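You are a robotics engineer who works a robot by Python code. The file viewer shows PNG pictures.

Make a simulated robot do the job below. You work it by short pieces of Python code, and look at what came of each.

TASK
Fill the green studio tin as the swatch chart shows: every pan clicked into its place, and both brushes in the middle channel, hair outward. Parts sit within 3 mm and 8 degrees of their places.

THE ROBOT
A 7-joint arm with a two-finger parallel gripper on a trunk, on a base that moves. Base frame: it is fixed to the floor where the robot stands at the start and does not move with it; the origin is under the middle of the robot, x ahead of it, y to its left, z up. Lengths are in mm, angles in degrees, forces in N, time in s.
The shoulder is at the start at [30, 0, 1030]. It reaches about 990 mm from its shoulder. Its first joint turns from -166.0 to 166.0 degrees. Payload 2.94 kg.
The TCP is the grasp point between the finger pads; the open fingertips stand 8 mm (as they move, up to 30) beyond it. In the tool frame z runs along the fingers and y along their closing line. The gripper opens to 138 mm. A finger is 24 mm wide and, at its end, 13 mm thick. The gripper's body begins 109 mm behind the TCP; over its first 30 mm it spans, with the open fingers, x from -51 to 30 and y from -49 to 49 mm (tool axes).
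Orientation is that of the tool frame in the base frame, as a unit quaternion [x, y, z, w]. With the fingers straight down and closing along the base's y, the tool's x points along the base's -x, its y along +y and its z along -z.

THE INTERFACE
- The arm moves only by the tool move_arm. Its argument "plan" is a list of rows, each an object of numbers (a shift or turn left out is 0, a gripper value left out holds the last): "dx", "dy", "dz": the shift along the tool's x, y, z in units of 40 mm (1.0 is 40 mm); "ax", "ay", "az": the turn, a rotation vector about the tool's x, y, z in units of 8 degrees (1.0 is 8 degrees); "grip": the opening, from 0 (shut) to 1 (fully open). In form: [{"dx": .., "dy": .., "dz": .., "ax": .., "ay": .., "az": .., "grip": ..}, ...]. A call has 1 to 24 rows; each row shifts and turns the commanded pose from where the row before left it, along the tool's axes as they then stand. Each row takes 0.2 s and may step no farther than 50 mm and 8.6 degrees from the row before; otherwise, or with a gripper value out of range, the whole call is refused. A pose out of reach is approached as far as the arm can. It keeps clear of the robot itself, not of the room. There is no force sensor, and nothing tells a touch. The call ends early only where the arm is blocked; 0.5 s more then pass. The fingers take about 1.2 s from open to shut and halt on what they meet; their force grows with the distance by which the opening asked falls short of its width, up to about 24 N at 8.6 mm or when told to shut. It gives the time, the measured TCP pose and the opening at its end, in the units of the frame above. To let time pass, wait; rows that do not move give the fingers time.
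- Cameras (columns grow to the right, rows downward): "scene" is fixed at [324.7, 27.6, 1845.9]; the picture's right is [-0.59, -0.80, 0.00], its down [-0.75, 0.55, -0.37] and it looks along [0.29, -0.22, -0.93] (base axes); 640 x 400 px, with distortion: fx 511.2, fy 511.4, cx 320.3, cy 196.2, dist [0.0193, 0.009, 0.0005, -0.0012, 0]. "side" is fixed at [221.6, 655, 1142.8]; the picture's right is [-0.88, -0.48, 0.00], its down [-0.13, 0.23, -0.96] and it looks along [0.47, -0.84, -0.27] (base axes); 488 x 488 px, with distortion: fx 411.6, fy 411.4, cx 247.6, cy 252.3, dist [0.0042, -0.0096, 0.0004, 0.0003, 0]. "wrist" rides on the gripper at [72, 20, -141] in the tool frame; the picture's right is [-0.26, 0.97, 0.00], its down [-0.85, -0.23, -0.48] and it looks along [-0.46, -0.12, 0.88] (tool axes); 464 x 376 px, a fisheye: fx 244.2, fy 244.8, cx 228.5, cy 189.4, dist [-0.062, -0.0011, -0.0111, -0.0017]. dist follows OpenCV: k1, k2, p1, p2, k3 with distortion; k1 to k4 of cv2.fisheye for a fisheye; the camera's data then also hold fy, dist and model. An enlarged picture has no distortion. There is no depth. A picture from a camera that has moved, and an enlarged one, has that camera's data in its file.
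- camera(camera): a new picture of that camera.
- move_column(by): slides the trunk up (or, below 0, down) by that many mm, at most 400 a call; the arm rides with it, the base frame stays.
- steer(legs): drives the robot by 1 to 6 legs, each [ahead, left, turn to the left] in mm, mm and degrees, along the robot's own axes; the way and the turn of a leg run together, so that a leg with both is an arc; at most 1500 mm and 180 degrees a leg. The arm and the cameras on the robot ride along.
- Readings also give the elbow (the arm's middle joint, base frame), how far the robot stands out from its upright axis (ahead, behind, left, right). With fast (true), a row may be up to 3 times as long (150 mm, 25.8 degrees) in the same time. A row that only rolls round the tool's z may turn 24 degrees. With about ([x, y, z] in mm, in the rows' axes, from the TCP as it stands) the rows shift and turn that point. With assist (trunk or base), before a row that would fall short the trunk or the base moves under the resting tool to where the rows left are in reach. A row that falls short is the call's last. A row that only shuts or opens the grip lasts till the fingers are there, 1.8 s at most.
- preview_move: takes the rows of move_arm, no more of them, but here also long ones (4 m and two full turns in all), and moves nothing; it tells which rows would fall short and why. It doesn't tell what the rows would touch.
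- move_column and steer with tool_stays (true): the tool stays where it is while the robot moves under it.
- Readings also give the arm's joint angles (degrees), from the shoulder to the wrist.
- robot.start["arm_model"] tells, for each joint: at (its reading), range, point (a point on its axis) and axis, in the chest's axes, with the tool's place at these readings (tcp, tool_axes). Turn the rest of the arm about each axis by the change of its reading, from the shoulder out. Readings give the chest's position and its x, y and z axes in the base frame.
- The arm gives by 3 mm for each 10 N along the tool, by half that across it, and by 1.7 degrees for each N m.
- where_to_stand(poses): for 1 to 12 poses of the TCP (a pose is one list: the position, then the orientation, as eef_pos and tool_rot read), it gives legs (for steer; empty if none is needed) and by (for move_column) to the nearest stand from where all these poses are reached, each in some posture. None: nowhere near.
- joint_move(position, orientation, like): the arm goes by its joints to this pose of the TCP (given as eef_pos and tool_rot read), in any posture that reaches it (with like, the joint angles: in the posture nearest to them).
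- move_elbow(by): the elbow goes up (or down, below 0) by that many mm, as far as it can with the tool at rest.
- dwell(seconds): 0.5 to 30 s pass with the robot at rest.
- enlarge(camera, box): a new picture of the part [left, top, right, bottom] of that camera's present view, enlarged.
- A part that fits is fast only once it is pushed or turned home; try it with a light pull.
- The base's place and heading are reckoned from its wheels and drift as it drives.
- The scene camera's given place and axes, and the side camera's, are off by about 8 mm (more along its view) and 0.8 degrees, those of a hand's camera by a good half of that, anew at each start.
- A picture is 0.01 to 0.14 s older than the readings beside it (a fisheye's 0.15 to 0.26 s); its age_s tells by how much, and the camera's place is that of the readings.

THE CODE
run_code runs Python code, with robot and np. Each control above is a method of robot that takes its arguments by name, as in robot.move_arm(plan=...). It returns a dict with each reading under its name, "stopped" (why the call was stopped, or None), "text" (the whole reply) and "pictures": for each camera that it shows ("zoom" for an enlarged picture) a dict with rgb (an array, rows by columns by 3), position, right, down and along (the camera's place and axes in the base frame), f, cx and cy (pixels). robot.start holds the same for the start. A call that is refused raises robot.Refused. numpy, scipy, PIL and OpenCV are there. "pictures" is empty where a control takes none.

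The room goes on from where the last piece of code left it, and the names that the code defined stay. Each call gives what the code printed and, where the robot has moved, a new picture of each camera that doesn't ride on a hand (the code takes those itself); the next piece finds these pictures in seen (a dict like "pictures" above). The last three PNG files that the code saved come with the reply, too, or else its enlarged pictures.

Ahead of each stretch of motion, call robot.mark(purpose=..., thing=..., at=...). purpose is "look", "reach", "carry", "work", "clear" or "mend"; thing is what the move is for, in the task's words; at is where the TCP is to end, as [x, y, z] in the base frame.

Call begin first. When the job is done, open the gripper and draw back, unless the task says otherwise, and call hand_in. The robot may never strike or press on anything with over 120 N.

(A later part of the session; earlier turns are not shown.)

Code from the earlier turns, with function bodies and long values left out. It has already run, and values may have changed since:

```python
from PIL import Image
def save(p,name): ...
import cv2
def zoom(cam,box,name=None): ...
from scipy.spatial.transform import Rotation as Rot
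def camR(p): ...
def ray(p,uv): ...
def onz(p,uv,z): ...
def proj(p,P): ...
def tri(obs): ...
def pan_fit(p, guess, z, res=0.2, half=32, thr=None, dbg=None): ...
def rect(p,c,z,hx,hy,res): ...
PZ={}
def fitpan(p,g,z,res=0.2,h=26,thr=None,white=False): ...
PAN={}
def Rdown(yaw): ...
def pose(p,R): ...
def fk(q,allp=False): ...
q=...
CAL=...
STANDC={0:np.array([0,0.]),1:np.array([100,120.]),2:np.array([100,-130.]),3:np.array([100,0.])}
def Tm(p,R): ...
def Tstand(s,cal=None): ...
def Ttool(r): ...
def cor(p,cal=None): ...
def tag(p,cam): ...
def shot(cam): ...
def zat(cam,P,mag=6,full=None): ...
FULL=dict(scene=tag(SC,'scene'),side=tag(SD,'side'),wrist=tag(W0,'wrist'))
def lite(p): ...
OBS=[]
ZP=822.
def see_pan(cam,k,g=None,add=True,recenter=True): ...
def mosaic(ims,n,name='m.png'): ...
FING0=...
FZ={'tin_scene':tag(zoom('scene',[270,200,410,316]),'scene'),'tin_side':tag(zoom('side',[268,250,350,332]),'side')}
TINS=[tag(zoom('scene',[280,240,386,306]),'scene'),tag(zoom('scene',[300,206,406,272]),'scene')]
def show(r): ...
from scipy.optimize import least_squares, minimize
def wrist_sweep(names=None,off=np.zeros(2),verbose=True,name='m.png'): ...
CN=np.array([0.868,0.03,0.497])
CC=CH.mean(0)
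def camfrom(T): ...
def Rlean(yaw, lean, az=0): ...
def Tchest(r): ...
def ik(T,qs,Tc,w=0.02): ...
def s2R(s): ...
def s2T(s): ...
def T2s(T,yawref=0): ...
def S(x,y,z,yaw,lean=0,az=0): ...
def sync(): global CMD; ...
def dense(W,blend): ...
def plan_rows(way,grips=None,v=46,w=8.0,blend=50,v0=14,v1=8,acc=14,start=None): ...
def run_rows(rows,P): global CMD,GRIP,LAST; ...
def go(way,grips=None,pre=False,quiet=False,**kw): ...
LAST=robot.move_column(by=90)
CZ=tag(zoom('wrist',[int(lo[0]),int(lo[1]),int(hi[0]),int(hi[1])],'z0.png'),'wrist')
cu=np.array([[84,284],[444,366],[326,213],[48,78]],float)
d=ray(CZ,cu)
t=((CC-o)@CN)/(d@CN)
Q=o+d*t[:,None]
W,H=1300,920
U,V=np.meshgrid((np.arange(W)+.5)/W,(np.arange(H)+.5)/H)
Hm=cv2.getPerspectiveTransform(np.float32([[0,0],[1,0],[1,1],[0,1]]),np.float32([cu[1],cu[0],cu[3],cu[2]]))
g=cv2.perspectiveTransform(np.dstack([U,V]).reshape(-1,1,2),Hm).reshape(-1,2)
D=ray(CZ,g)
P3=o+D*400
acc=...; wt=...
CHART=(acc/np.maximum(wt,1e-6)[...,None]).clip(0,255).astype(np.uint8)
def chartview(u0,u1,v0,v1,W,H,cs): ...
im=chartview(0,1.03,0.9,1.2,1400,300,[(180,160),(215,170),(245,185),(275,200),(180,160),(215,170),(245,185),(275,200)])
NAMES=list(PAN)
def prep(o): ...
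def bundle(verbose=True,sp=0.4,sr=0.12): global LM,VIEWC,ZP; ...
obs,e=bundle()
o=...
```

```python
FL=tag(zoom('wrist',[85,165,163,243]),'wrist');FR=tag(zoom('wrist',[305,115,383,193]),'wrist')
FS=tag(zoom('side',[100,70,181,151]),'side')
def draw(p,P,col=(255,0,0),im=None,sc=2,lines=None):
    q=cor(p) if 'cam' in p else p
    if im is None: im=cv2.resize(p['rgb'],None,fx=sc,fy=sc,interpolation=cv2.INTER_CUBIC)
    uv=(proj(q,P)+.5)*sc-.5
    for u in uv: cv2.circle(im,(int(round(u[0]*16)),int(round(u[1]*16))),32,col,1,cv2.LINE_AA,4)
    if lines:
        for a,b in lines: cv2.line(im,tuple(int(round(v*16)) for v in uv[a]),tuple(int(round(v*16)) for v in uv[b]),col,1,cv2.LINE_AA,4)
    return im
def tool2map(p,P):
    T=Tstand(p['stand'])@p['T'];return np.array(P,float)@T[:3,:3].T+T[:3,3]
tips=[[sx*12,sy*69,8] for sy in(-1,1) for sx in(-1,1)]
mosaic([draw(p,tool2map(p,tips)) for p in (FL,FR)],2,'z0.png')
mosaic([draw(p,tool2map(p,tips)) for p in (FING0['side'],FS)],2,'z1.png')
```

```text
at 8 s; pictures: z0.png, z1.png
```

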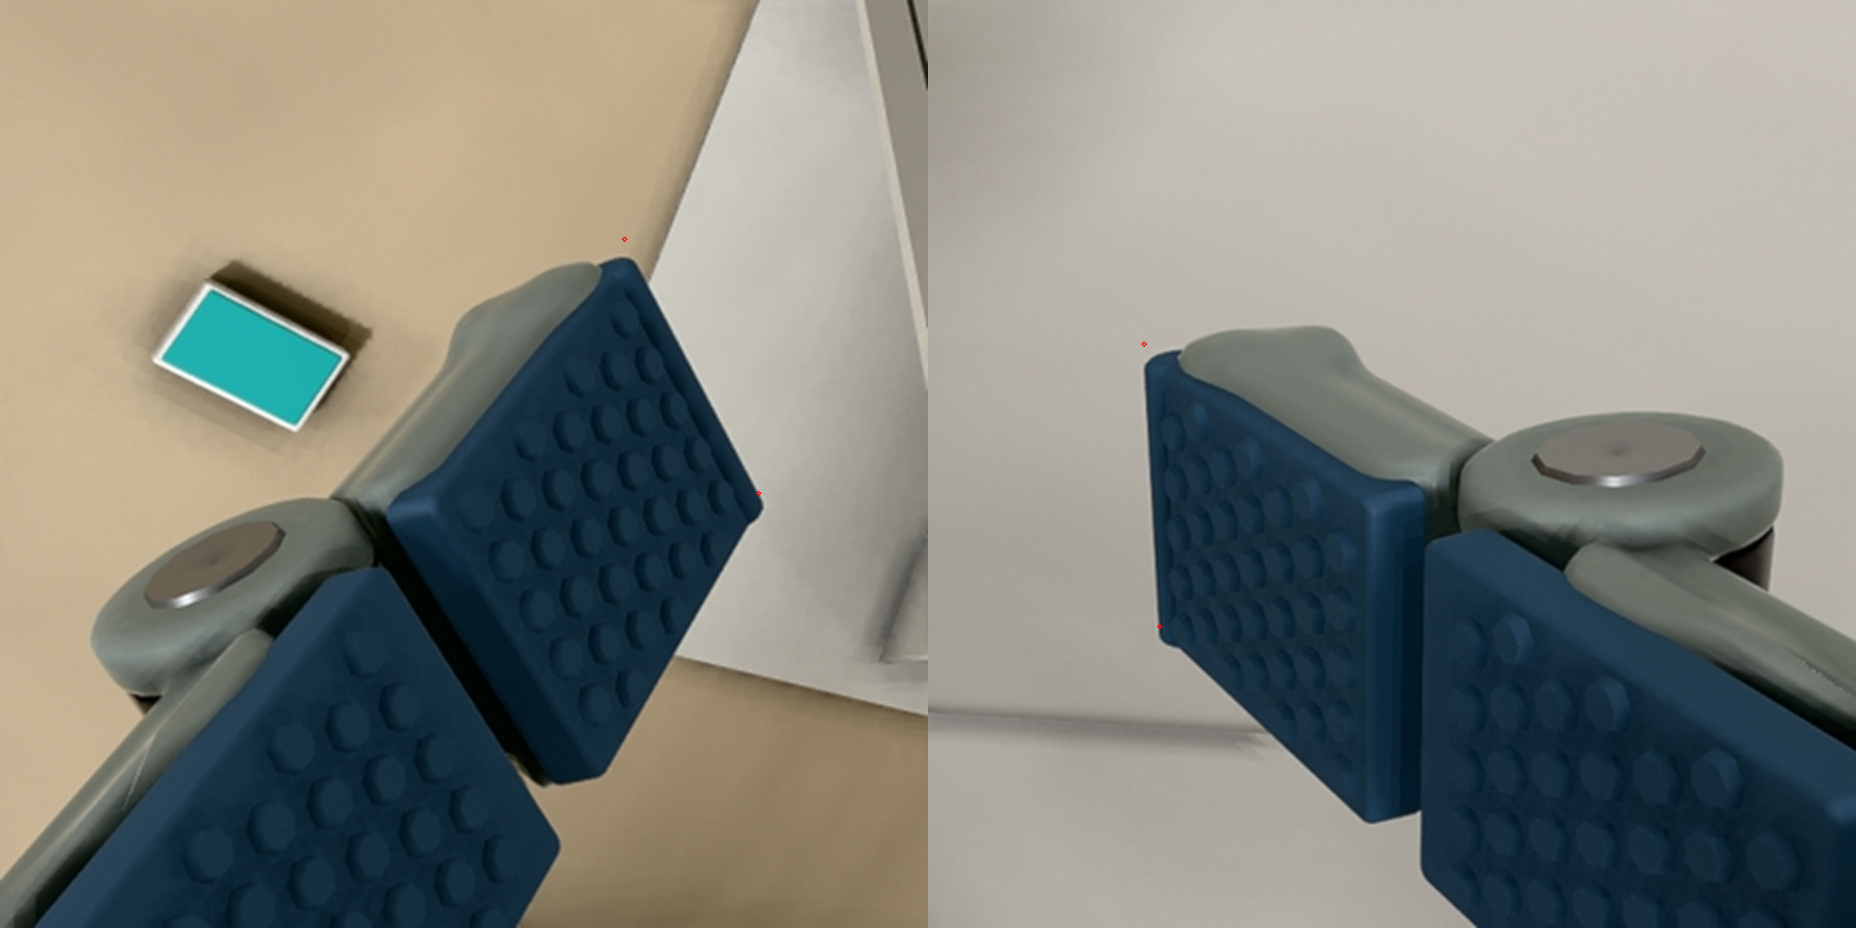

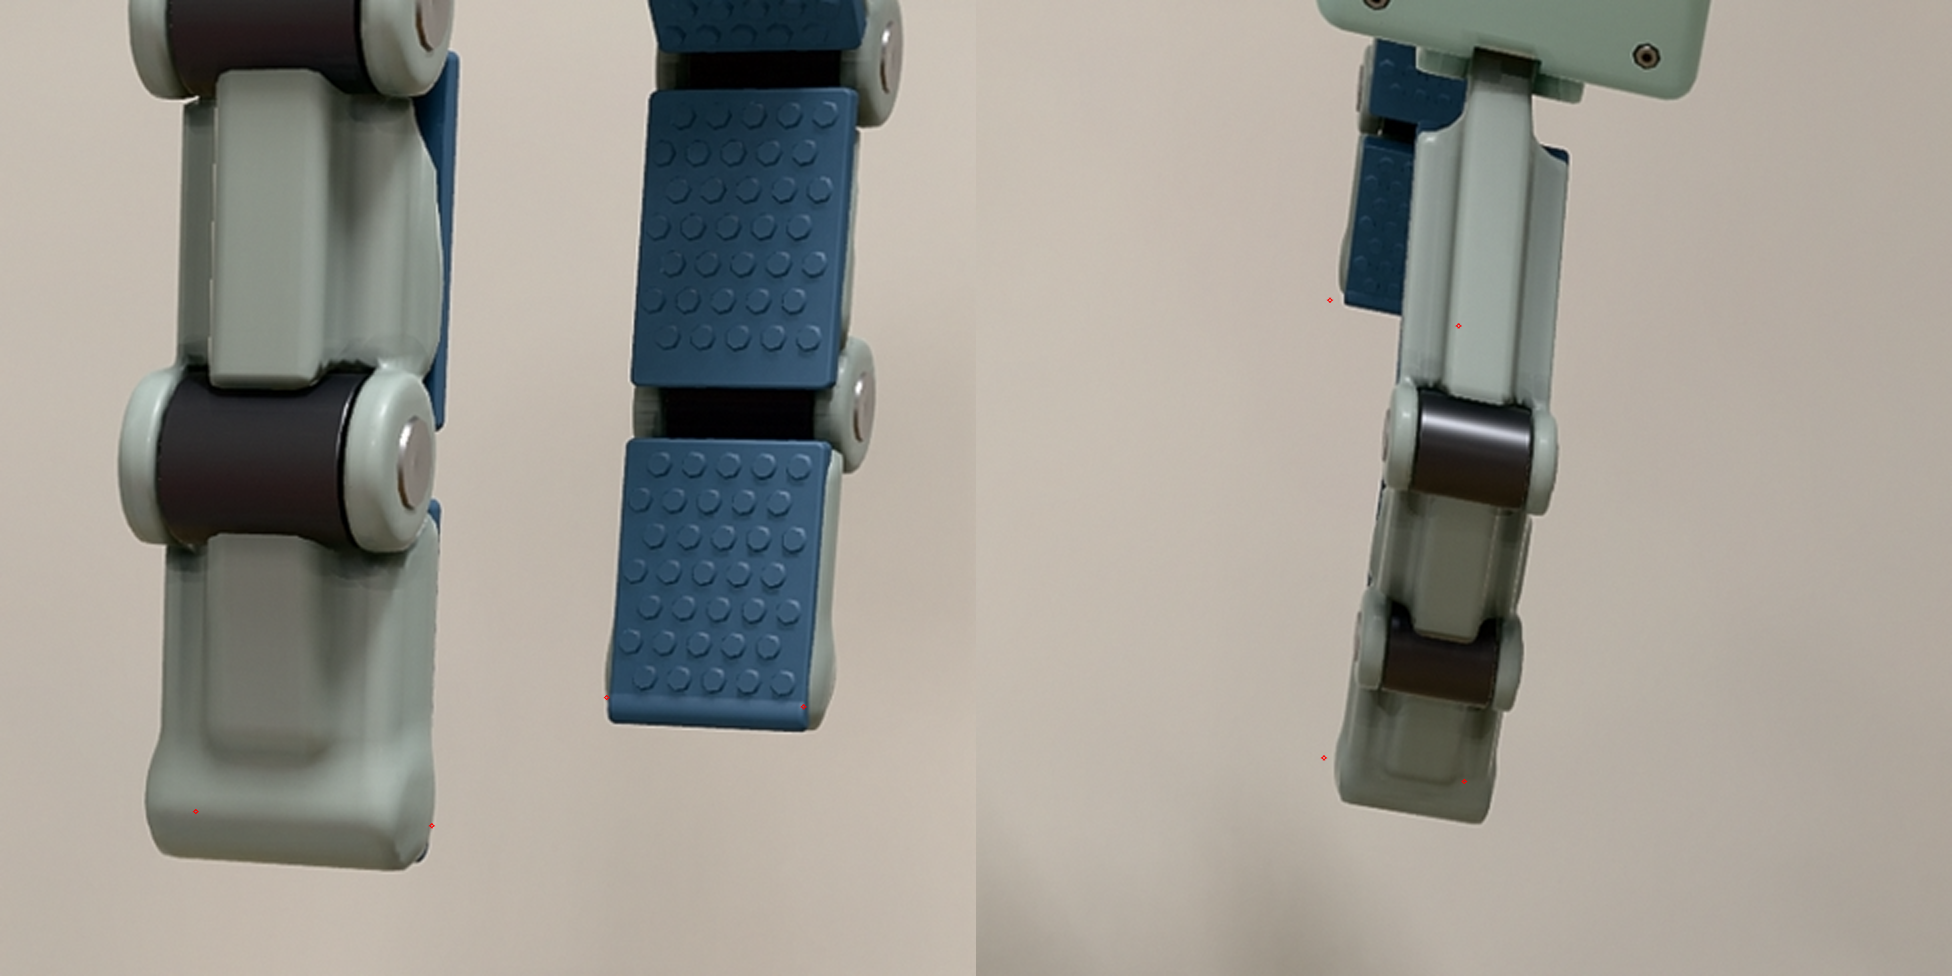

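```python
TOBS=[]
def addtip(p,uv2,P,sig):
    uv=(np.array(uv2)+.5)/2-.5
    o=dict(p=lite(p),k='tool',uv=uv,P=np.array(P,float),sig=sig);prep(o)
    o['view']=(p['stand'],)+tuple(p['T'][:3,3].round(1));TOBS.append(o)
addtip(FL,(632,259),(12,-69.05,8),.3);addtip(FL,(766,510),(-12,-69.05,8),.3)
addtip(FR,(216,358),(12,69.05,8),.3);addtip(FR,(232,638),(-12,69.05,8),.3)
addtip(FING0['side'],(607,722),(-12,-69.05,8),.3);addtip(FING0['side'],(806,731),(12,-69.05,8),.3);addtip(FING0['side'],(426,862),(12,69.05,8),.4)
addtip(FS,(367,307),(12,69.05,8),.4)
print(tool2map(FS,tips),proj(cor(FS),tool2map(FS,tips))*2)
def bundle(verbose=True,sp=0.5,sr=0.12):
    global ZP,LM,VIEWC
    obs=[o for o in OBS if not o.get('bad')]
    for o in obs:prep(o)
    obs=obs+TOBS
    views=sorted({o['view'] for o in obs if o['view']});vi={v:i for i,v in enumerate(views)}
    ex=sorted({o['k'] for o in obs if o['k'] not in PAN and o['k']!='tool'})
    names=NAMES+ex;ni={k:i for i,k in enumerate(names)}
    cam=np.array([['scene','side','wrist'].index(o['p']['cam']) for o in obs])
    D=np.array([o['d'] for o in obs]);O=np.array([o['o'] for o in obs]);K=np.array([ni.get(o['k'],0) for o in obs])
    RT=np.array([o['p']['T'][:3,:3] for o in obs]);PT=np.array([o['p']['T'][:3,3] for o in obs]);ST=np.array([o['p']['stand'] for o in obs]);VI=np.array([vi.get(o['view'],0) for o in obs])
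    sig=np.array([o.get('sig',0.5 if o['k']=='white' else 0.18) for o in obs])
    w=cam==2;nP=len(NAMES);tl=np.array([o['k']=='tool' for o in obs]);TP=np.array([o['P'] for o in TOBS])
    def unpack(x):
        i=18;st=np.zeros((4,3));st[[0,2,3]]=x[i:i+9].reshape(3,3);i+=9
        zp=x[i];i+=1;xy=x[i:i+2*nP].reshape(-1,2);i+=2*nP
        E=x[i:i+3*len(ex)].reshape(-1,3);i+=3*len(ex)
        return x[:18].reshape(3,6),st,np.vstack([np.c_[xy,np.full(nP,zp)],E]),x[i:].reshape(-1,6)
    SCc=np.array([np.r_[STANDC[s],0] for s in range(4)])
    def f(x,raw=False):
        c,st,L,vv=unpack(x);d=D.copy();o=O.copy()
        for j in(0,1):
            m=cam==j;d[m]=Rot.from_rotvec(np.radians(c[j,3:])).apply(D[m]);o[m]+=c[j,:3]
        Rw=Rot.from_rotvec(np.radians(c[2,3:])).as_matrix()
        d[w]=np.einsum('nij,jk,nlk,nl->ni',RT[w],Rw,RT[w],D[w]);o[w]+=RT[w]@c[2,:3]
        def tomap(m,P,dd=None):
            Rv=Rot.from_rotvec(np.radians(vv[VI[m],3:]));P=Rv.apply(P-PT[m])+PT[m]+vv[VI[m],:3]
            Rs=Rot.from_rotvec(np.c_[np.zeros((m.sum(),2)),np.radians(st[ST[m],2])]);cc=SCc[ST[m]]
            return Rs.apply(P-cc)+cc+np.c_[st[ST[m],:2],np.zeros(m.sum())],(None if dd is None else Rs.apply(Rv.apply(dd)))
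        o[w],d[w]=tomap(w,o[w],d[w])
        X=L[K];X[tl]=tomap(tl,np.einsum('nij,nj->ni',RT[tl],TP)+PT[tl])[0]
        v=X-o;e=v-(v*d).sum(1)[:,None]*d
        if raw:return e
        pr=np.r_[(c[:2]/np.r_[6,6,6,.6,.6,.6]).ravel(),c[2]/np.r_[4,4,4,.5,.5,.5],(st[[0,2,3]]/np.r_[4,4,.5]).ravel(),(vv/np.r_[sp,sp,sp,sr,sr,sr]).ravel()]
        return np.r_[(e/sig[:,None]).ravel(),pr]
    ex0=[tri([(cor(o['p']),o['uv']) for o in obs if o['k']==k])[0] for k in ex]
    x0=np.r_[CAL['scene'],CAL['side'],CAL['wrist'],CAL['stand'][0],CAL['stand'][2],CAL['stand'][3],ZP,np.ravel([PAN[k]['c'] for k in NAMES]),np.ravel(ex0),np.zeros(6*len(views))]
    s=least_squares(f,x0,loss='soft_l1',f_scale=2.0)
    c,st,L,vv=unpack(s.x);e=f(s.x,True)
    cov=np.linalg.inv(s.jac.T@s.jac);sd=np.sqrt(np.diag(cov))
    CAL['scene'],CAL['side'],CAL['wrist']=c.copy()
    for j in(0,2,3):CAL['stand'][j]=st[j].copy()
    ZP=L[0,2];LM={k:L[ni[k]] for k in names};VIEWC={v:vv[i] for v,i in vi.items()}
    for k in NAMES:PAN[k]['c']=L[ni[k],:2].copy()
    if verbose:
        print('cams\n',c,'\nsd\n',sd[:18].reshape(3,6),'\nstands',st.ravel(),'ZP',round(ZP,2),'+-',round(sd[27],2),'xy sd',sd[28:30])
        for j in range(3):print('rms',j,np.sqrt((e[(cam==j)&~tl]**2).sum(1).mean()).round(2),end='; ')
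        print('tool',np.linalg.norm(e[tl],axis=1))
        for v,i in list(vi.items())[-8:]:print(np.array(v),vv[i],(VI[w]==i).sum())
    return obs,e
obs,e=bundle()
for k in NAMES:print(k,PAN[k]['c'])
```

```text
[[ 856.31  -25.02 1154.2 ]
 [ 872.12   -7.39 1158.12]
 [ 926.73 -107.21 1239.81]
 [ 942.54  -89.59 1243.73]] [[487.4  780.5 ]
 [346.98 756.89]
 [481.65 324.88]
 [352.97 299.16]]
cams
 [[-5.55 -1.13  3.39 -0.25 -0.39 -0.14]
 [-8.34  5.43  3.48 -0.08 -0.1   0.3 ]
 [-1.85 -2.79  1.97  0.12 -0.69 -0.35]] 
sd
 [[1.79 2.   1.54 0.1  0.11 0.08]
 [0.98 1.11 0.54 0.02 0.02 0.08]
 [0.27 0.33 0.38 0.07 0.08 0.09]] 
stands [-2.11 -2.96  0.14  0.    0.    0.   -0.    0.   -0.   -0.   -0.    0.  ] ZP 821.82 +- 0.8 xy sd [0.78 0.59]
rms 0 0.09; rms 1 0.13; rms 2 0.14; tool [0.91 0.88 0.21 0.3  0.55 0.81 0.73 1.14]
[   0.   380.2  138.6 1097.6] [-0.03 -0.04 -1.38  0.05 -0.06  0.02] 12
[   1.   481.7  255.3 1097.7] [ 0.63  0.59 -0.22 -0.03  0.06 -0.08] 13
[   1.   482.   256.4 1187.2] [ 0.11 -0.93  0.26  0.07 -0.11 -0.01] 13
[   1.   895.   -54.7 1205.1] [-0.62  0.19  1.07  0.16  0.29  0.19] 15
navy [967.75 151.23]
brown [926.39  61.05]
teal [823.33 -19.42]
green [863.01  96.91]
white [783.    49.15]
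orange [860.52 207.14]
sky [810.8  134.57]
yellow [779.14 192.26]
purple [686.4   44.37]
wine [610.95 -25.1 ]
lav [478.95  -2.24]
lime [479.98  73.19]
blue [539.39 146.32]
grey [581.39 194.33]
black [ 631.34 -381.56]
ochre [ 593.37 -436.93]
pink [ 557.08 -351.94]
red [ 611.01 -521.04]
at 8 s; pictures: none, as the robot has not moved
```

```python
ts=FZ['tin_side']
def crop(p,x0,y0,x1,y1,sc,gain=1.0):
    im=cv2.resize(p['rgb'][y0:y1,x0:x1],None,fx=sc,fy=sc,interpolation=cv2.INTER_CUBIC)
    return np.clip(im*gain,0,255).astype(np.uint8)
Image.fromarray(crop(ts,20,130,420,340,4,1.7)).save('z0.png')
mosaic([crop(TINS[0],20,30,420,390,2,1.7),crop(TINS[1],140,20,540,380,2,1.7)],2,'z1.png')
```

```text
at 8 s; pictures: z0.png, z1.png
```

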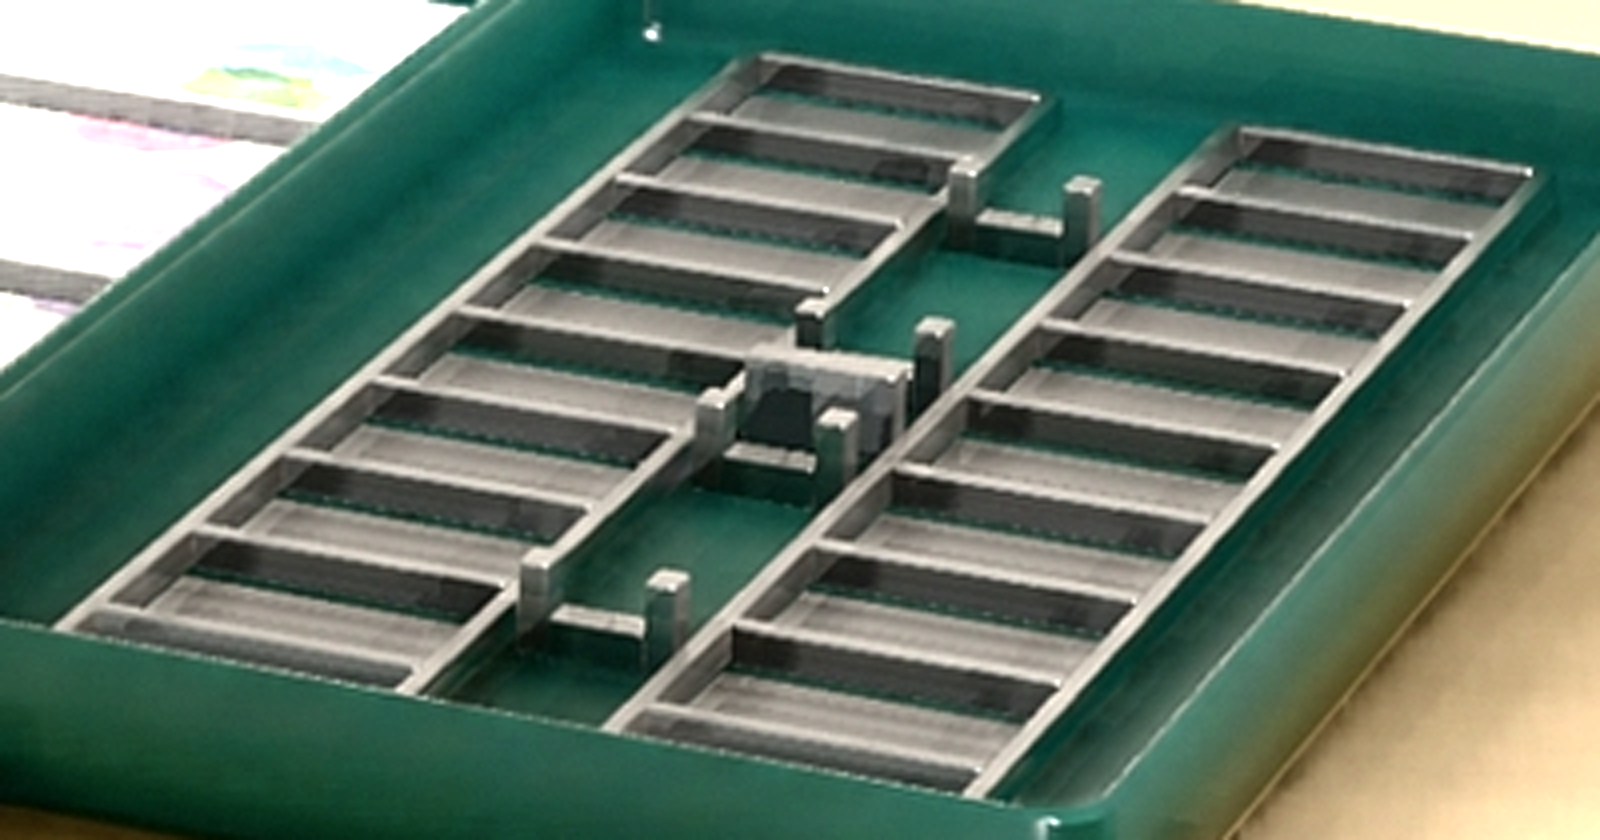

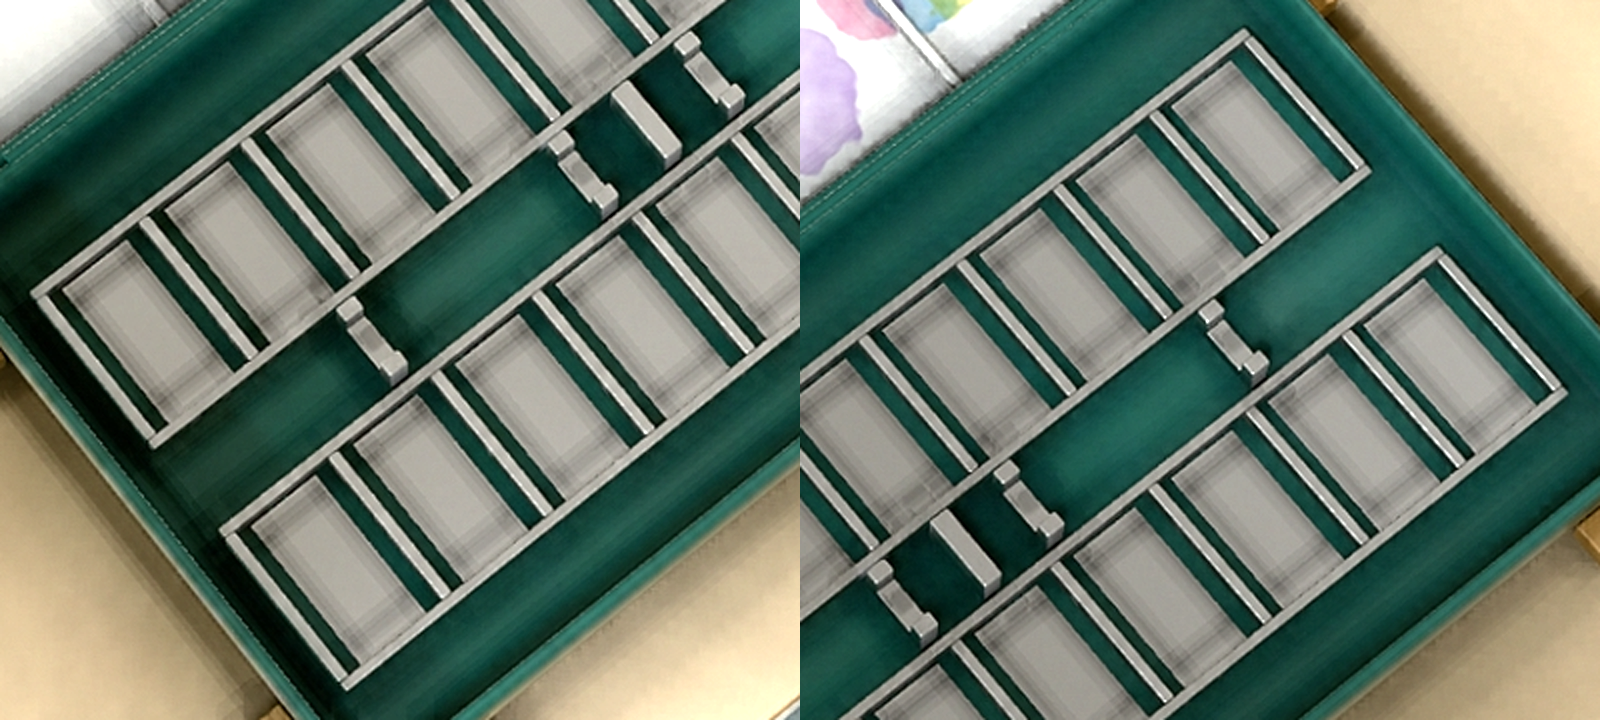

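```python
sd_=lambda u,v:(cor(ts),((u+.5)/4-.5+20,(v+.5)/4-.5+130))
s0_=lambda u,v:(cor(TINS[0]),((u+.5)/2-.5+20,(v+.5)/2-.5+30))
s1_=lambda u,v:(cor(TINS[1]),((u-800+.5)/2-.5+140,(v+.5)/2-.5+20))
F={'far_out_R':[sd_(745,54),s1_(1245,28)],'far_in_R':[sd_(1056,95),s1_(1372,170)],'near_in_R':[sd_(1222,126),s1_(1438,246)],'near_out_R':[sd_(1547,170),s1_(1568,392)],
'post60R_far':[sd_(964,164),s1_(1212,310)],'post60R_near':[sd_(1083,184),s1_(1256,362)],
'post14R_far':[sd_(814,305),s1_(1007,472)],'post14R_near':[sd_(936,324),s1_(1050,524)],
'post14L_far':[sd_(714,396),s0_(560,142)],'post14L_near':[sd_(838,414),s0_(604,196)],
'post60L_far':[sd_(538,556),s0_(350,308)],'post60L_near':[sd_(668,577),s0_(394,362)],
'stop':[sd_(830,361),s0_(646,119)],'saddle60L':[sd_(600,617),s0_(372,340)]}
FP={}
for k,v in F.items():
    X,e=tri(v);FP[k]=X;print(k,X,np.round(e[0],2))
zf=np.mean([FP[k][2] for k in list(F)[:4]])
for k,v in {'far_out_L':s0_(29,293),'far_in_L':s0_(152,446),'near_in_L':s0_(219,529),'near_out_L':s0_(345,689)}.items():
    FP[k]=onz(v[0],v[1],zf)[0];print(k,FP[k])
C=np.mean([FP[k] for k in FP if k[:3] in('far','nea')],0)
dv=np.mean([FP[k+'L']-FP[k+'R'] for k in('far_out_','far_in_','near_in_','near_out_')],0)
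th=np.degrees(np.arctan2(-dv[0],dv[1]));print('centre',C,'yaw',th,'len',np.linalg.norm(dv))
Rz=Rot.from_euler('z',th,degrees=True)
for k in FP:print(k,Rz.inv().apply(FP[k]-C))
TIN=dict(c=C.copy(),th=th)
# floor: base of the far end wall / post, by a vertical through known xy
def zfrom(p,uv,xy):
    d=ray(p,uv)[0];o=p['position'];t=((xy[:2]-o[:2])@d[:2])/(d[:2]@d[:2]);return o[2]+t*d[2]
p,uv=sd_(1022,265);print('floor',zfrom(p,uv,C+Rz.apply([0,-58,0])))
p,uv=sd_(1380,203);print('floor',zfrom(p,uv,C+Rz.apply([-26,-98.2,0])))
# pan height from the lilac pan in the side picture
Image.fromarray(crop(ts,120,375,220,475,8,1.2)).save('z0.png')
```

```text
far_out_R [ 572.96 -267.39  818.18] 0.21
far_in_R [ 538.62 -268.62  818.84] 0.37
near_in_R [ 520.79 -269.32  818.18] 0.34
near_out_R [ 486.52 -270.52  818.75] 0.45
post60R_far [ 533.99 -228.68  824.07] 0.33
post60R_near [ 521.81 -229.08  823.93] 0.09
post14R_far [ 531.96 -182.32  824.06] 0.2
post14R_near [ 519.93 -182.68  824.18] 0.07
post14L_far [ 531.01 -154.18  824.07] 0.1
post14L_near [ 518.82 -154.46  824.4 ] 0.03
post60L_far [ 529.23 -108.15  824.02] 0.21
post60L_near [ 517.09 -108.66  824.18] 0.02
stop [ 525.25 -168.53  824.02] 0.12
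saddle60L [ 523.39 -108.56  819.17] 0.07
far_out_L [564.91 -66.52 818.48]
far_in_L [530.96 -68.03 818.48]
near_in_L [512.78 -68.88 818.48]
near_out_L [478.56 -70.06 818.48]
centre [ 525.76 -168.67  818.48] yaw 2.261177158947374 len 200.74628126732011
far_out_R [  43.27 -100.51   -0.31]
far_in_R [   8.9  -100.39    0.35]
near_in_R [  -8.94 -100.38   -0.31]
near_out_R [ -43.23 -100.22    0.26]
post60R_far [  5.85 -60.29   5.59]
post60R_near [ -6.34 -60.21   5.44]
post14R_far [  5.65 -13.89   5.58]
post14R_near [ -6.38 -13.77   5.7 ]
post14L_far [ 5.82 14.27  5.58]
post14L_near [-6.38 14.47  5.92]
post60L_far [ 5.85 60.33  5.54]
post60L_near [-6.3 60.3  5.7]
stop [-0.5   0.16  5.54]
saddle60L [-0.   60.16  0.68]
far_out_L [ 43.15 100.52   0.  ]
far_in_L [  9.16 100.35   0.  ]
near_in_L [ -9.04 100.23   0.  ]
near_out_L [-43.28 100.39   0.  ]
floor 815.1047318381882
floor 813.1903619862828
at 8 s; pictures: z0.png
```

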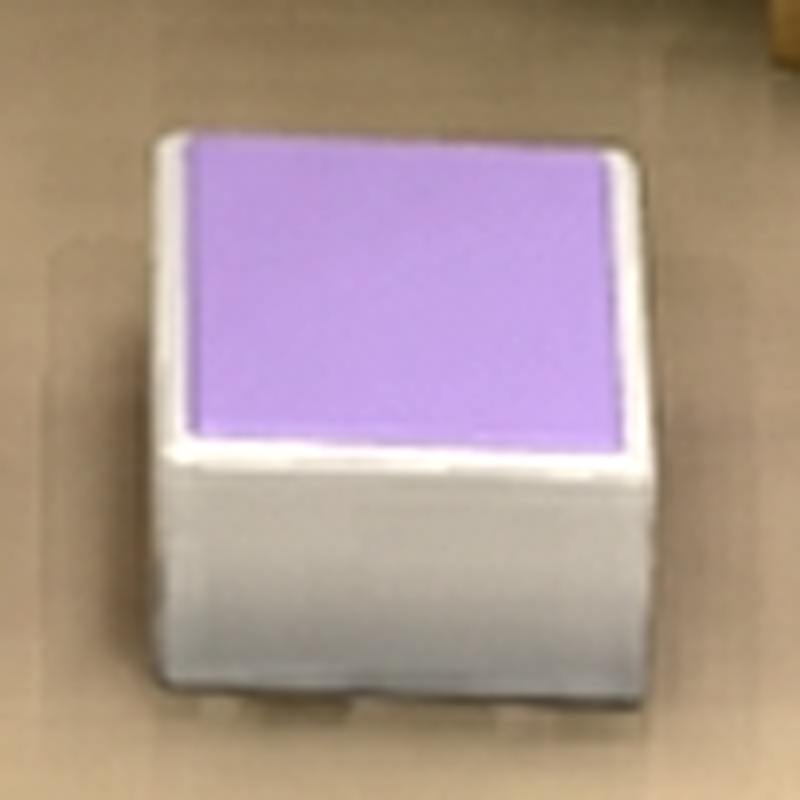

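```python
ZB=ZP-10.4   # board
for k in NAMES:
    aa=[];
    for ob in OBS:
        if ob['k']==k and ob['p']['cam']=='scene':
            q=cor(PZ[k] if 'cam' in PZ[k] else dict(PZ[k],cam='scene'))
    c,a,s,c0=fitpan(q,PAN[k]['c'],ZP,white=(k=='white'));PAN[k]['a']=a
print({k:round(PAN[k]['a'],1) for k in NAMES})
ZT=30.
def lean_grasp(c,a,lam,zc,back=4.5,zt=None):
    # short-side grasp, lowest finger corner at height zc, 'back' mm behind the centre
    zt=ZT if zt is None else zt
    R=Rlean(a,lam,a);d=np.array([np.cos(np.radians(a)),np.sin(np.radians(a)),0])
    p=np.r_[c[:2],zc]-back*d-R.apply([12,0,zt])
    return S(*p,a,lam,a)
up=lambda h:np.array([0,0,h,0,0,0.])
Gn=lean_grasp(PAN['navy']['c'],PAN['navy']['a'],30,ZB+2)
print(Gn, ik(s2T(Gn),np.array(LAST['joint angles']),Tchest(LAST)))
way=[S(915,70,1120,-80,33,-8),Gn+up(70),Gn+up(22)]
rows,P=go(way,[0.6,32/138,32/138],pre=True,blend=120)
robot.mark(purpose='reach',thing='navy pan',at=list(map(float,Gn[:3])))
r=go(way,[0.6,32/138,32/138],blend=120)
FULL['wrist']=shot('wrist');save(FULL['wrist'],'w0.png')
tp=tool2map(FULL['wrist'],[[0,0,ZT]])[0]
A=zat('wrist',tp,mag=4);B=zat('side',tp)
def tipsP(op,zt=None): return [[sx*12,sy*op/2,ZT if zt is None else zt] for sy in(-1,1) for sx in(-1,1)]
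mosaic([draw(p,tool2map(p,tipsP(LAST['opening']))) for p in (A,B)],2,'z0.png')
```

```text
{'navy': np.float64(14.2), 'brown': np.float64(-18.9), 'teal': np.float64(78.4), 'green': np.float64(-6.9), 'white': np.float64(-20.9), 'orange': np.float64(-5.1), 'sky': np.float64(-0.7), 'yellow': np.float64(9.4), 'purple': np.float64(44.1), 'wine': np.float64(-20.4), 'lav': np.float64(-66.9), 'lime': np.float64(-49.4), 'blue': np.float64(6.6), 'grey': np.float64(-27.8), 'black': np.float64(-77.3), 'ochre': np.float64(20.0), 'pink': np.float64(-56.8), 'red': np.float64(-67.0)}
[958.92 149.   845.4   14.17  29.09   7.34] (array([  5.53,  76.78,  18.63,  35.04, -12.87,  40.41, -12.2 ]), np.float64(0.024537571376833336))
22 every row is in reach
t 12.9 n 22 cmd [958.92 149.   867.4   14.17  29.09   7.34] err [ 2.48 -3.    1.9  -0.02 -0.21 -0.02] open 32.1 q [5.4, 74.9, 17.4, 34.5, -11.0, 42.8, -13.1] chest [100.4, 116.2, 1119.9]
at 13 s; pictures: scene, side, w0.png, z0.png
```

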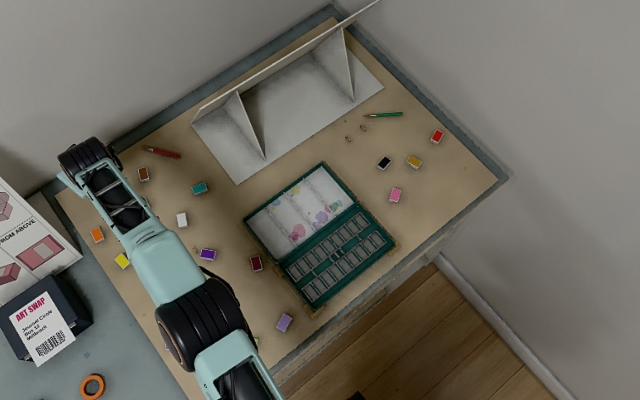

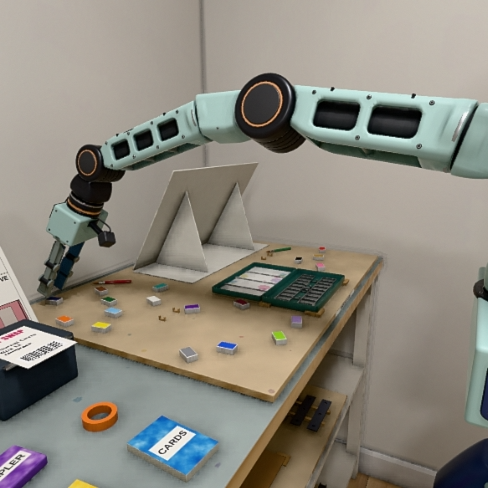

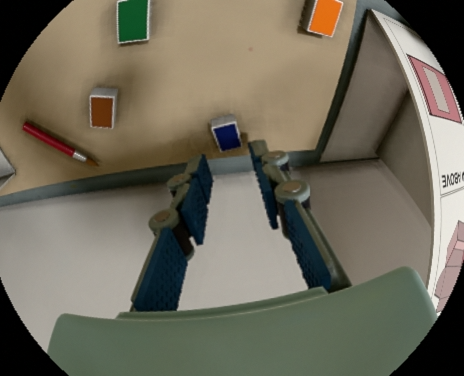

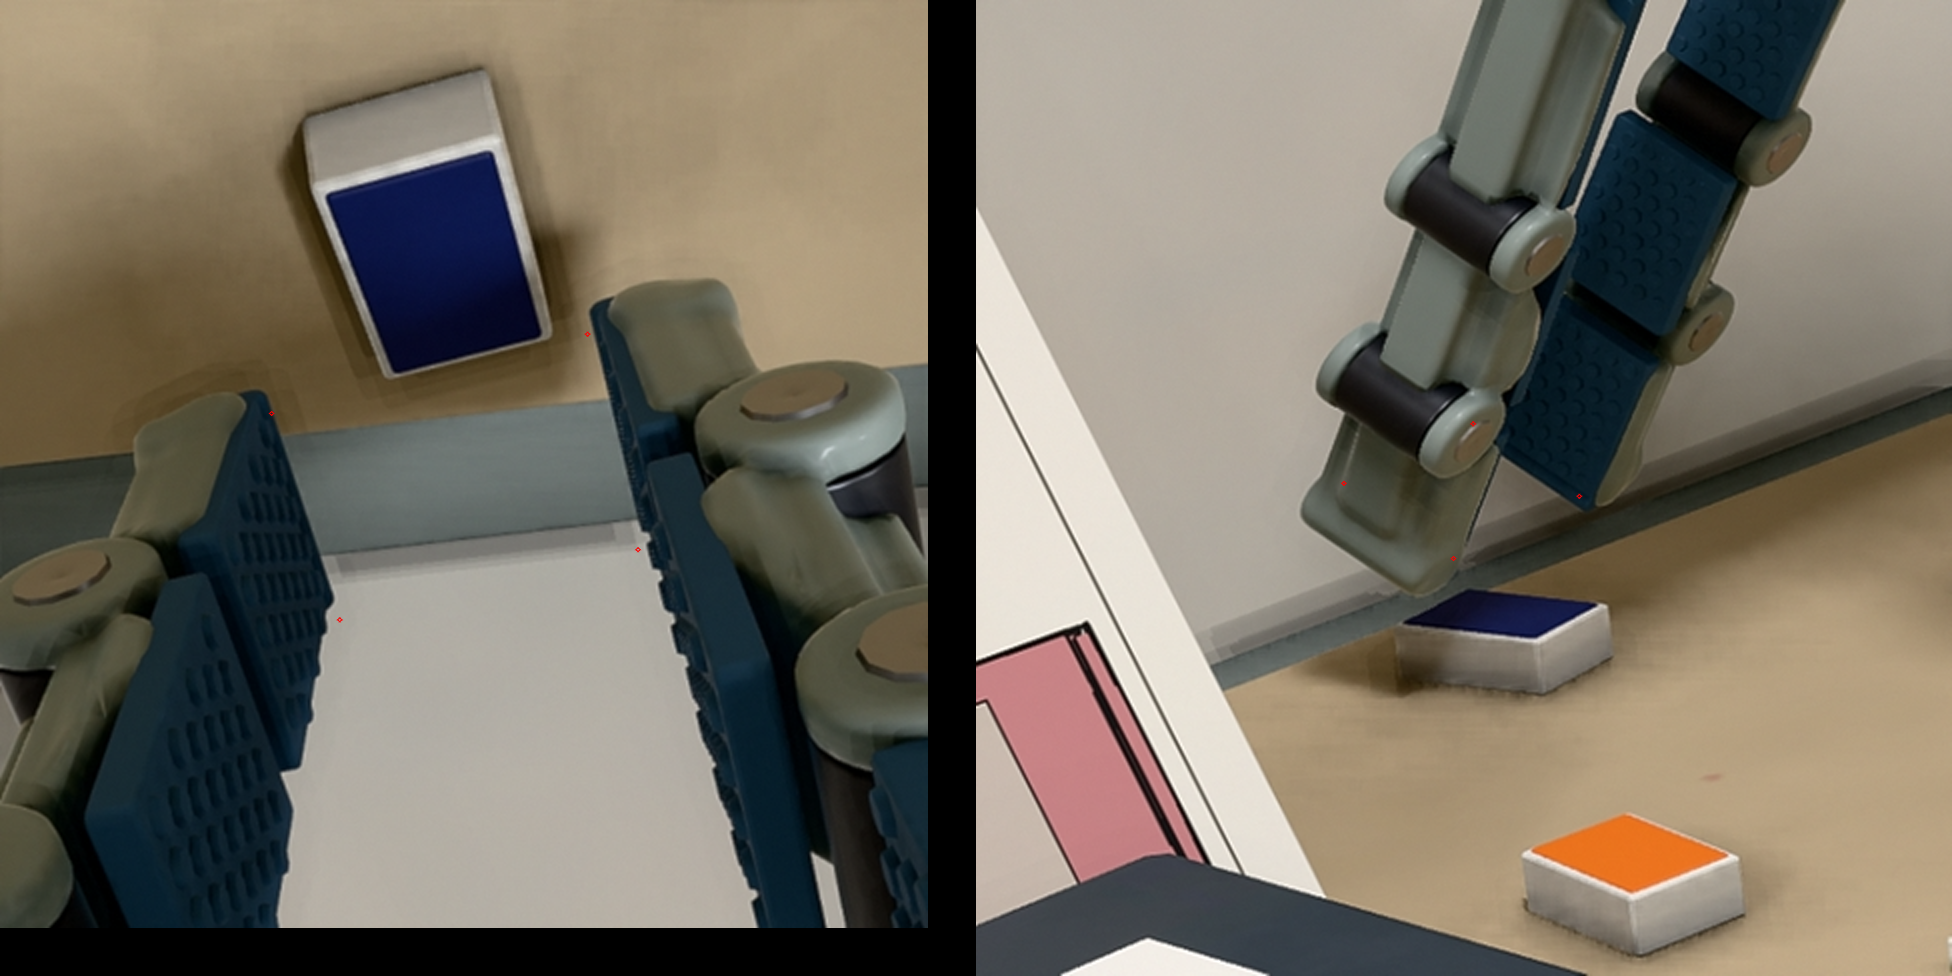

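```python
wrist_sweep(['navy','brown','green','orange'])
obs,e=bundle()
def viewfix(p):
    v=VIEWC.get((p['stand'],)+tuple(p['T'][:3,3].round(1)),np.zeros(6))
    R=Rot.from_rotvec(np.radians(v[3:])).as_matrix();t=p['T'][:3,3]
    return Tstand(p['stand'])@Tm(t+v[:3]-R@t,R)
A['fix']=viewfix(A);Tt=A['fix']@A['T']
h=lambda u,v:((u+.5)/2-.5,(v+.5)/2-.5)
X,e=tri([(cor(A),h(263,391)),(cor(B),h(1592-976,508))]);print((np.linalg.inv(Tt)@np.r_[X,1])[:3],e,X)
def intool(p,uv,axis,val):
    q=dict(p);q.pop('fix',None);q=cor(q);Ti=np.linalg.inv(Tstand(p['stand'])@p['T'])
    o=(Ti@np.r_[q['position'],1])[:3];d=ray(q,uv)@Ti[:3,:3].T
    return o+d*((val-o[axis])/d[:,axis])[:,None]
print(intool(A,[h(263,391),h(588,303)],0,12),intool(A,[h(334,602)],0,-12))
print(intool(A,[h(263,391),h(588,303),h(334,602)],2,32))
print(intool(FL,[h(632,259),h(766,510)],2,8),intool(FR,[h(216,358),h(232,638)],2,8))
print(PAN['navy'],Tt[:3,3])
```

```text
navy [-0.03 -0.94] 0.0 [27.85 16.65]
brown [-0.93 -1.38] -0.5 [27.77 16.59]
green [-1.3  -0.91] -0.2 [27.53 16.44]
orange [-1.05 -0.51] 0.3 [27.42 16.35]
cams
 [[-5.64 -0.32  2.2  -0.27 -0.4  -0.22]
 [-7.3   4.82  3.59 -0.08 -0.1   0.22]
 [-2.   -2.74  2.22  0.12 -0.68 -0.31]] 
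sd
 [[1.76 1.9  1.43 0.09 0.1  0.07]
 [0.84 0.91 0.48 0.02 0.02 0.07]
 [0.25 0.3  0.34 0.07 0.07 0.08]] 
stands [-2.12 -2.57  0.11  0.    0.    0.   -0.    0.    0.   -0.    0.    0.  ] ZP 822.58 +- 0.53 xy sd [0.61 0.41]
rms 0 0.09; rms 1 0.13; rms 2 0.14; tool [0.85 0.82 0.12 0.21 0.58 0.8  0.68 1.26]
[   0.   380.2  138.6 1097.6] [-0.03 -0.04 -1.16  0.04 -0.07  0.02] 12
[   1.   481.7  255.3 1097.7] [ 0.63  0.4  -0.1  -0.05  0.04 -0.12] 13
[   1.   482.   256.4 1187.2] [ 0.1  -1.12  0.26  0.06 -0.13 -0.05] 13
[   1.   895.   -54.7 1205.1] [-1.56  0.05  1.02  0.14  0.34  0.14] 15
[  1.  961.4 146.  869.3] [ 0.34  0.35 -0.15 -0.01  0.06  0.07] 4
[ 15.68 -15.92  28.44] [np.float64(0.7470474292103629), np.float64(0.7470474292105248)] [966.11 131.06 836.66]
[[ 12.   -17.43  36.96]
 [ 12.    16.81  38.65]] [[-12.   -16.81  34.39]]
[[ 13.7  -16.46  32.  ]
 [ 14.26  16.82  32.  ]
 [-10.84 -16.34  32.  ]]
[[ 11.11 -69.41   8.  ]
 [-12.93 -69.27   8.  ]] [[ 12.02  69.17   8.  ]
 [-12.05  69.27   8.  ]]
{'c': array([966.79, 150.57]), 'a': np.float64(14.169519205448665), 'col': array([11.77, 21.47, 66.95])} [961.74 146.35 869.15]
at 13 s; pictures: m.png
```

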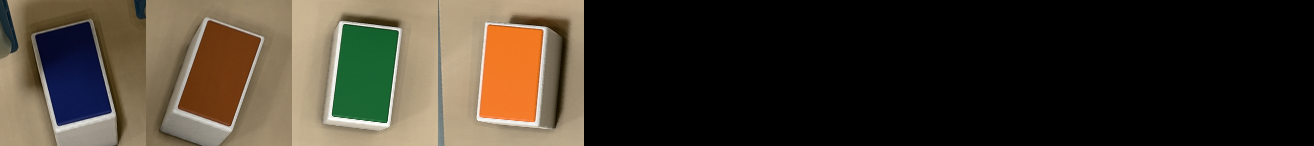

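```python
for xh in (13,14,15,16,17):
    o1=intool(FL,[h(214,562)],0,xh)[0];o2=intool(FR,[h(690,452)],0,xh)[0];c1,c2=intool(A,[h(60,577),h(794,393)],0,xh)
    print(xh,o1,o2,c1,c2,'dsep',(o2[1]-o1[1])-(c2[1]-c1[1]))
for a,b in (((60,577),(735,329)),((794,393),(501,437))):
    X,e=tri([(cor(A),h(*a)),(cor(B),h(*b))]);print((np.linalg.inv(Tt)@np.r_[X,1])[:3],e[0])
mosaic([cv2.resize(FING0[k]['rgb'],None,fx=2,fy=2,interpolation=cv2.INTER_CUBIC) for k in('wl','wr')],2,'z0.png')
def panbox(c,a,z0,z1,L=30,W=19):
    R=Rot.from_euler('z',a,degrees=True)
    return np.array([np.r_[c[:2],0]+R.apply([sx*L/2,sy*W/2,0])+[0,0,z] for z in(z1,z0) for sx,sy in((1,1),(1,-1),(-1,-1),(-1,1))])
BL=[(0,1),(1,2),(2,3),(3,0),(4,5),(5,6),(6,7),(7,4),(0,4),(1,5),(2,6),(3,7)]
pb=panbox(PAN['navy']['c'],PAN['navy']['a'],ZP-10.4,ZP-.4)
mosaic([draw(p,pb,lines=BL) for p in (A,B)],2,'z1.png')
```

```text
13 [ 13.   -81.97 -29.46] [ 13.    83.11 -28.07] [ 13.   -32.07   0.1 ] [13.   31.53  1.15] dsep 101.47764610723885
14 [ 14.   -80.2  -31.43] [ 14.    81.92 -30.06] [ 14.   -31.24  -2.24] [14.   31.29 -1.21] dsep 99.58044246278875
15 [ 15.   -78.42 -33.4 ] [ 15.    80.72 -32.06] [ 15.   -30.41  -4.59] [15.   31.05 -3.57] dsep 97.68323881833858
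16 [ 16.   -76.65 -35.37] [ 16.    79.53 -34.06] [ 16.   -29.58  -6.93] [16.   30.81 -5.94] dsep 95.78603517388845
17 [ 17.   -74.88 -37.34] [ 17.    78.34 -36.05] [ 17.   -28.75  -9.27] [17.   30.57 -8.3 ] dsep 93.8888315294383
[ 16.92 -29.26  -8.  ] 0.4352686104398227
[17.04 30.57 -8.03] 0.1465736216273766
at 13 s; pictures: z0.png, z1.png
```

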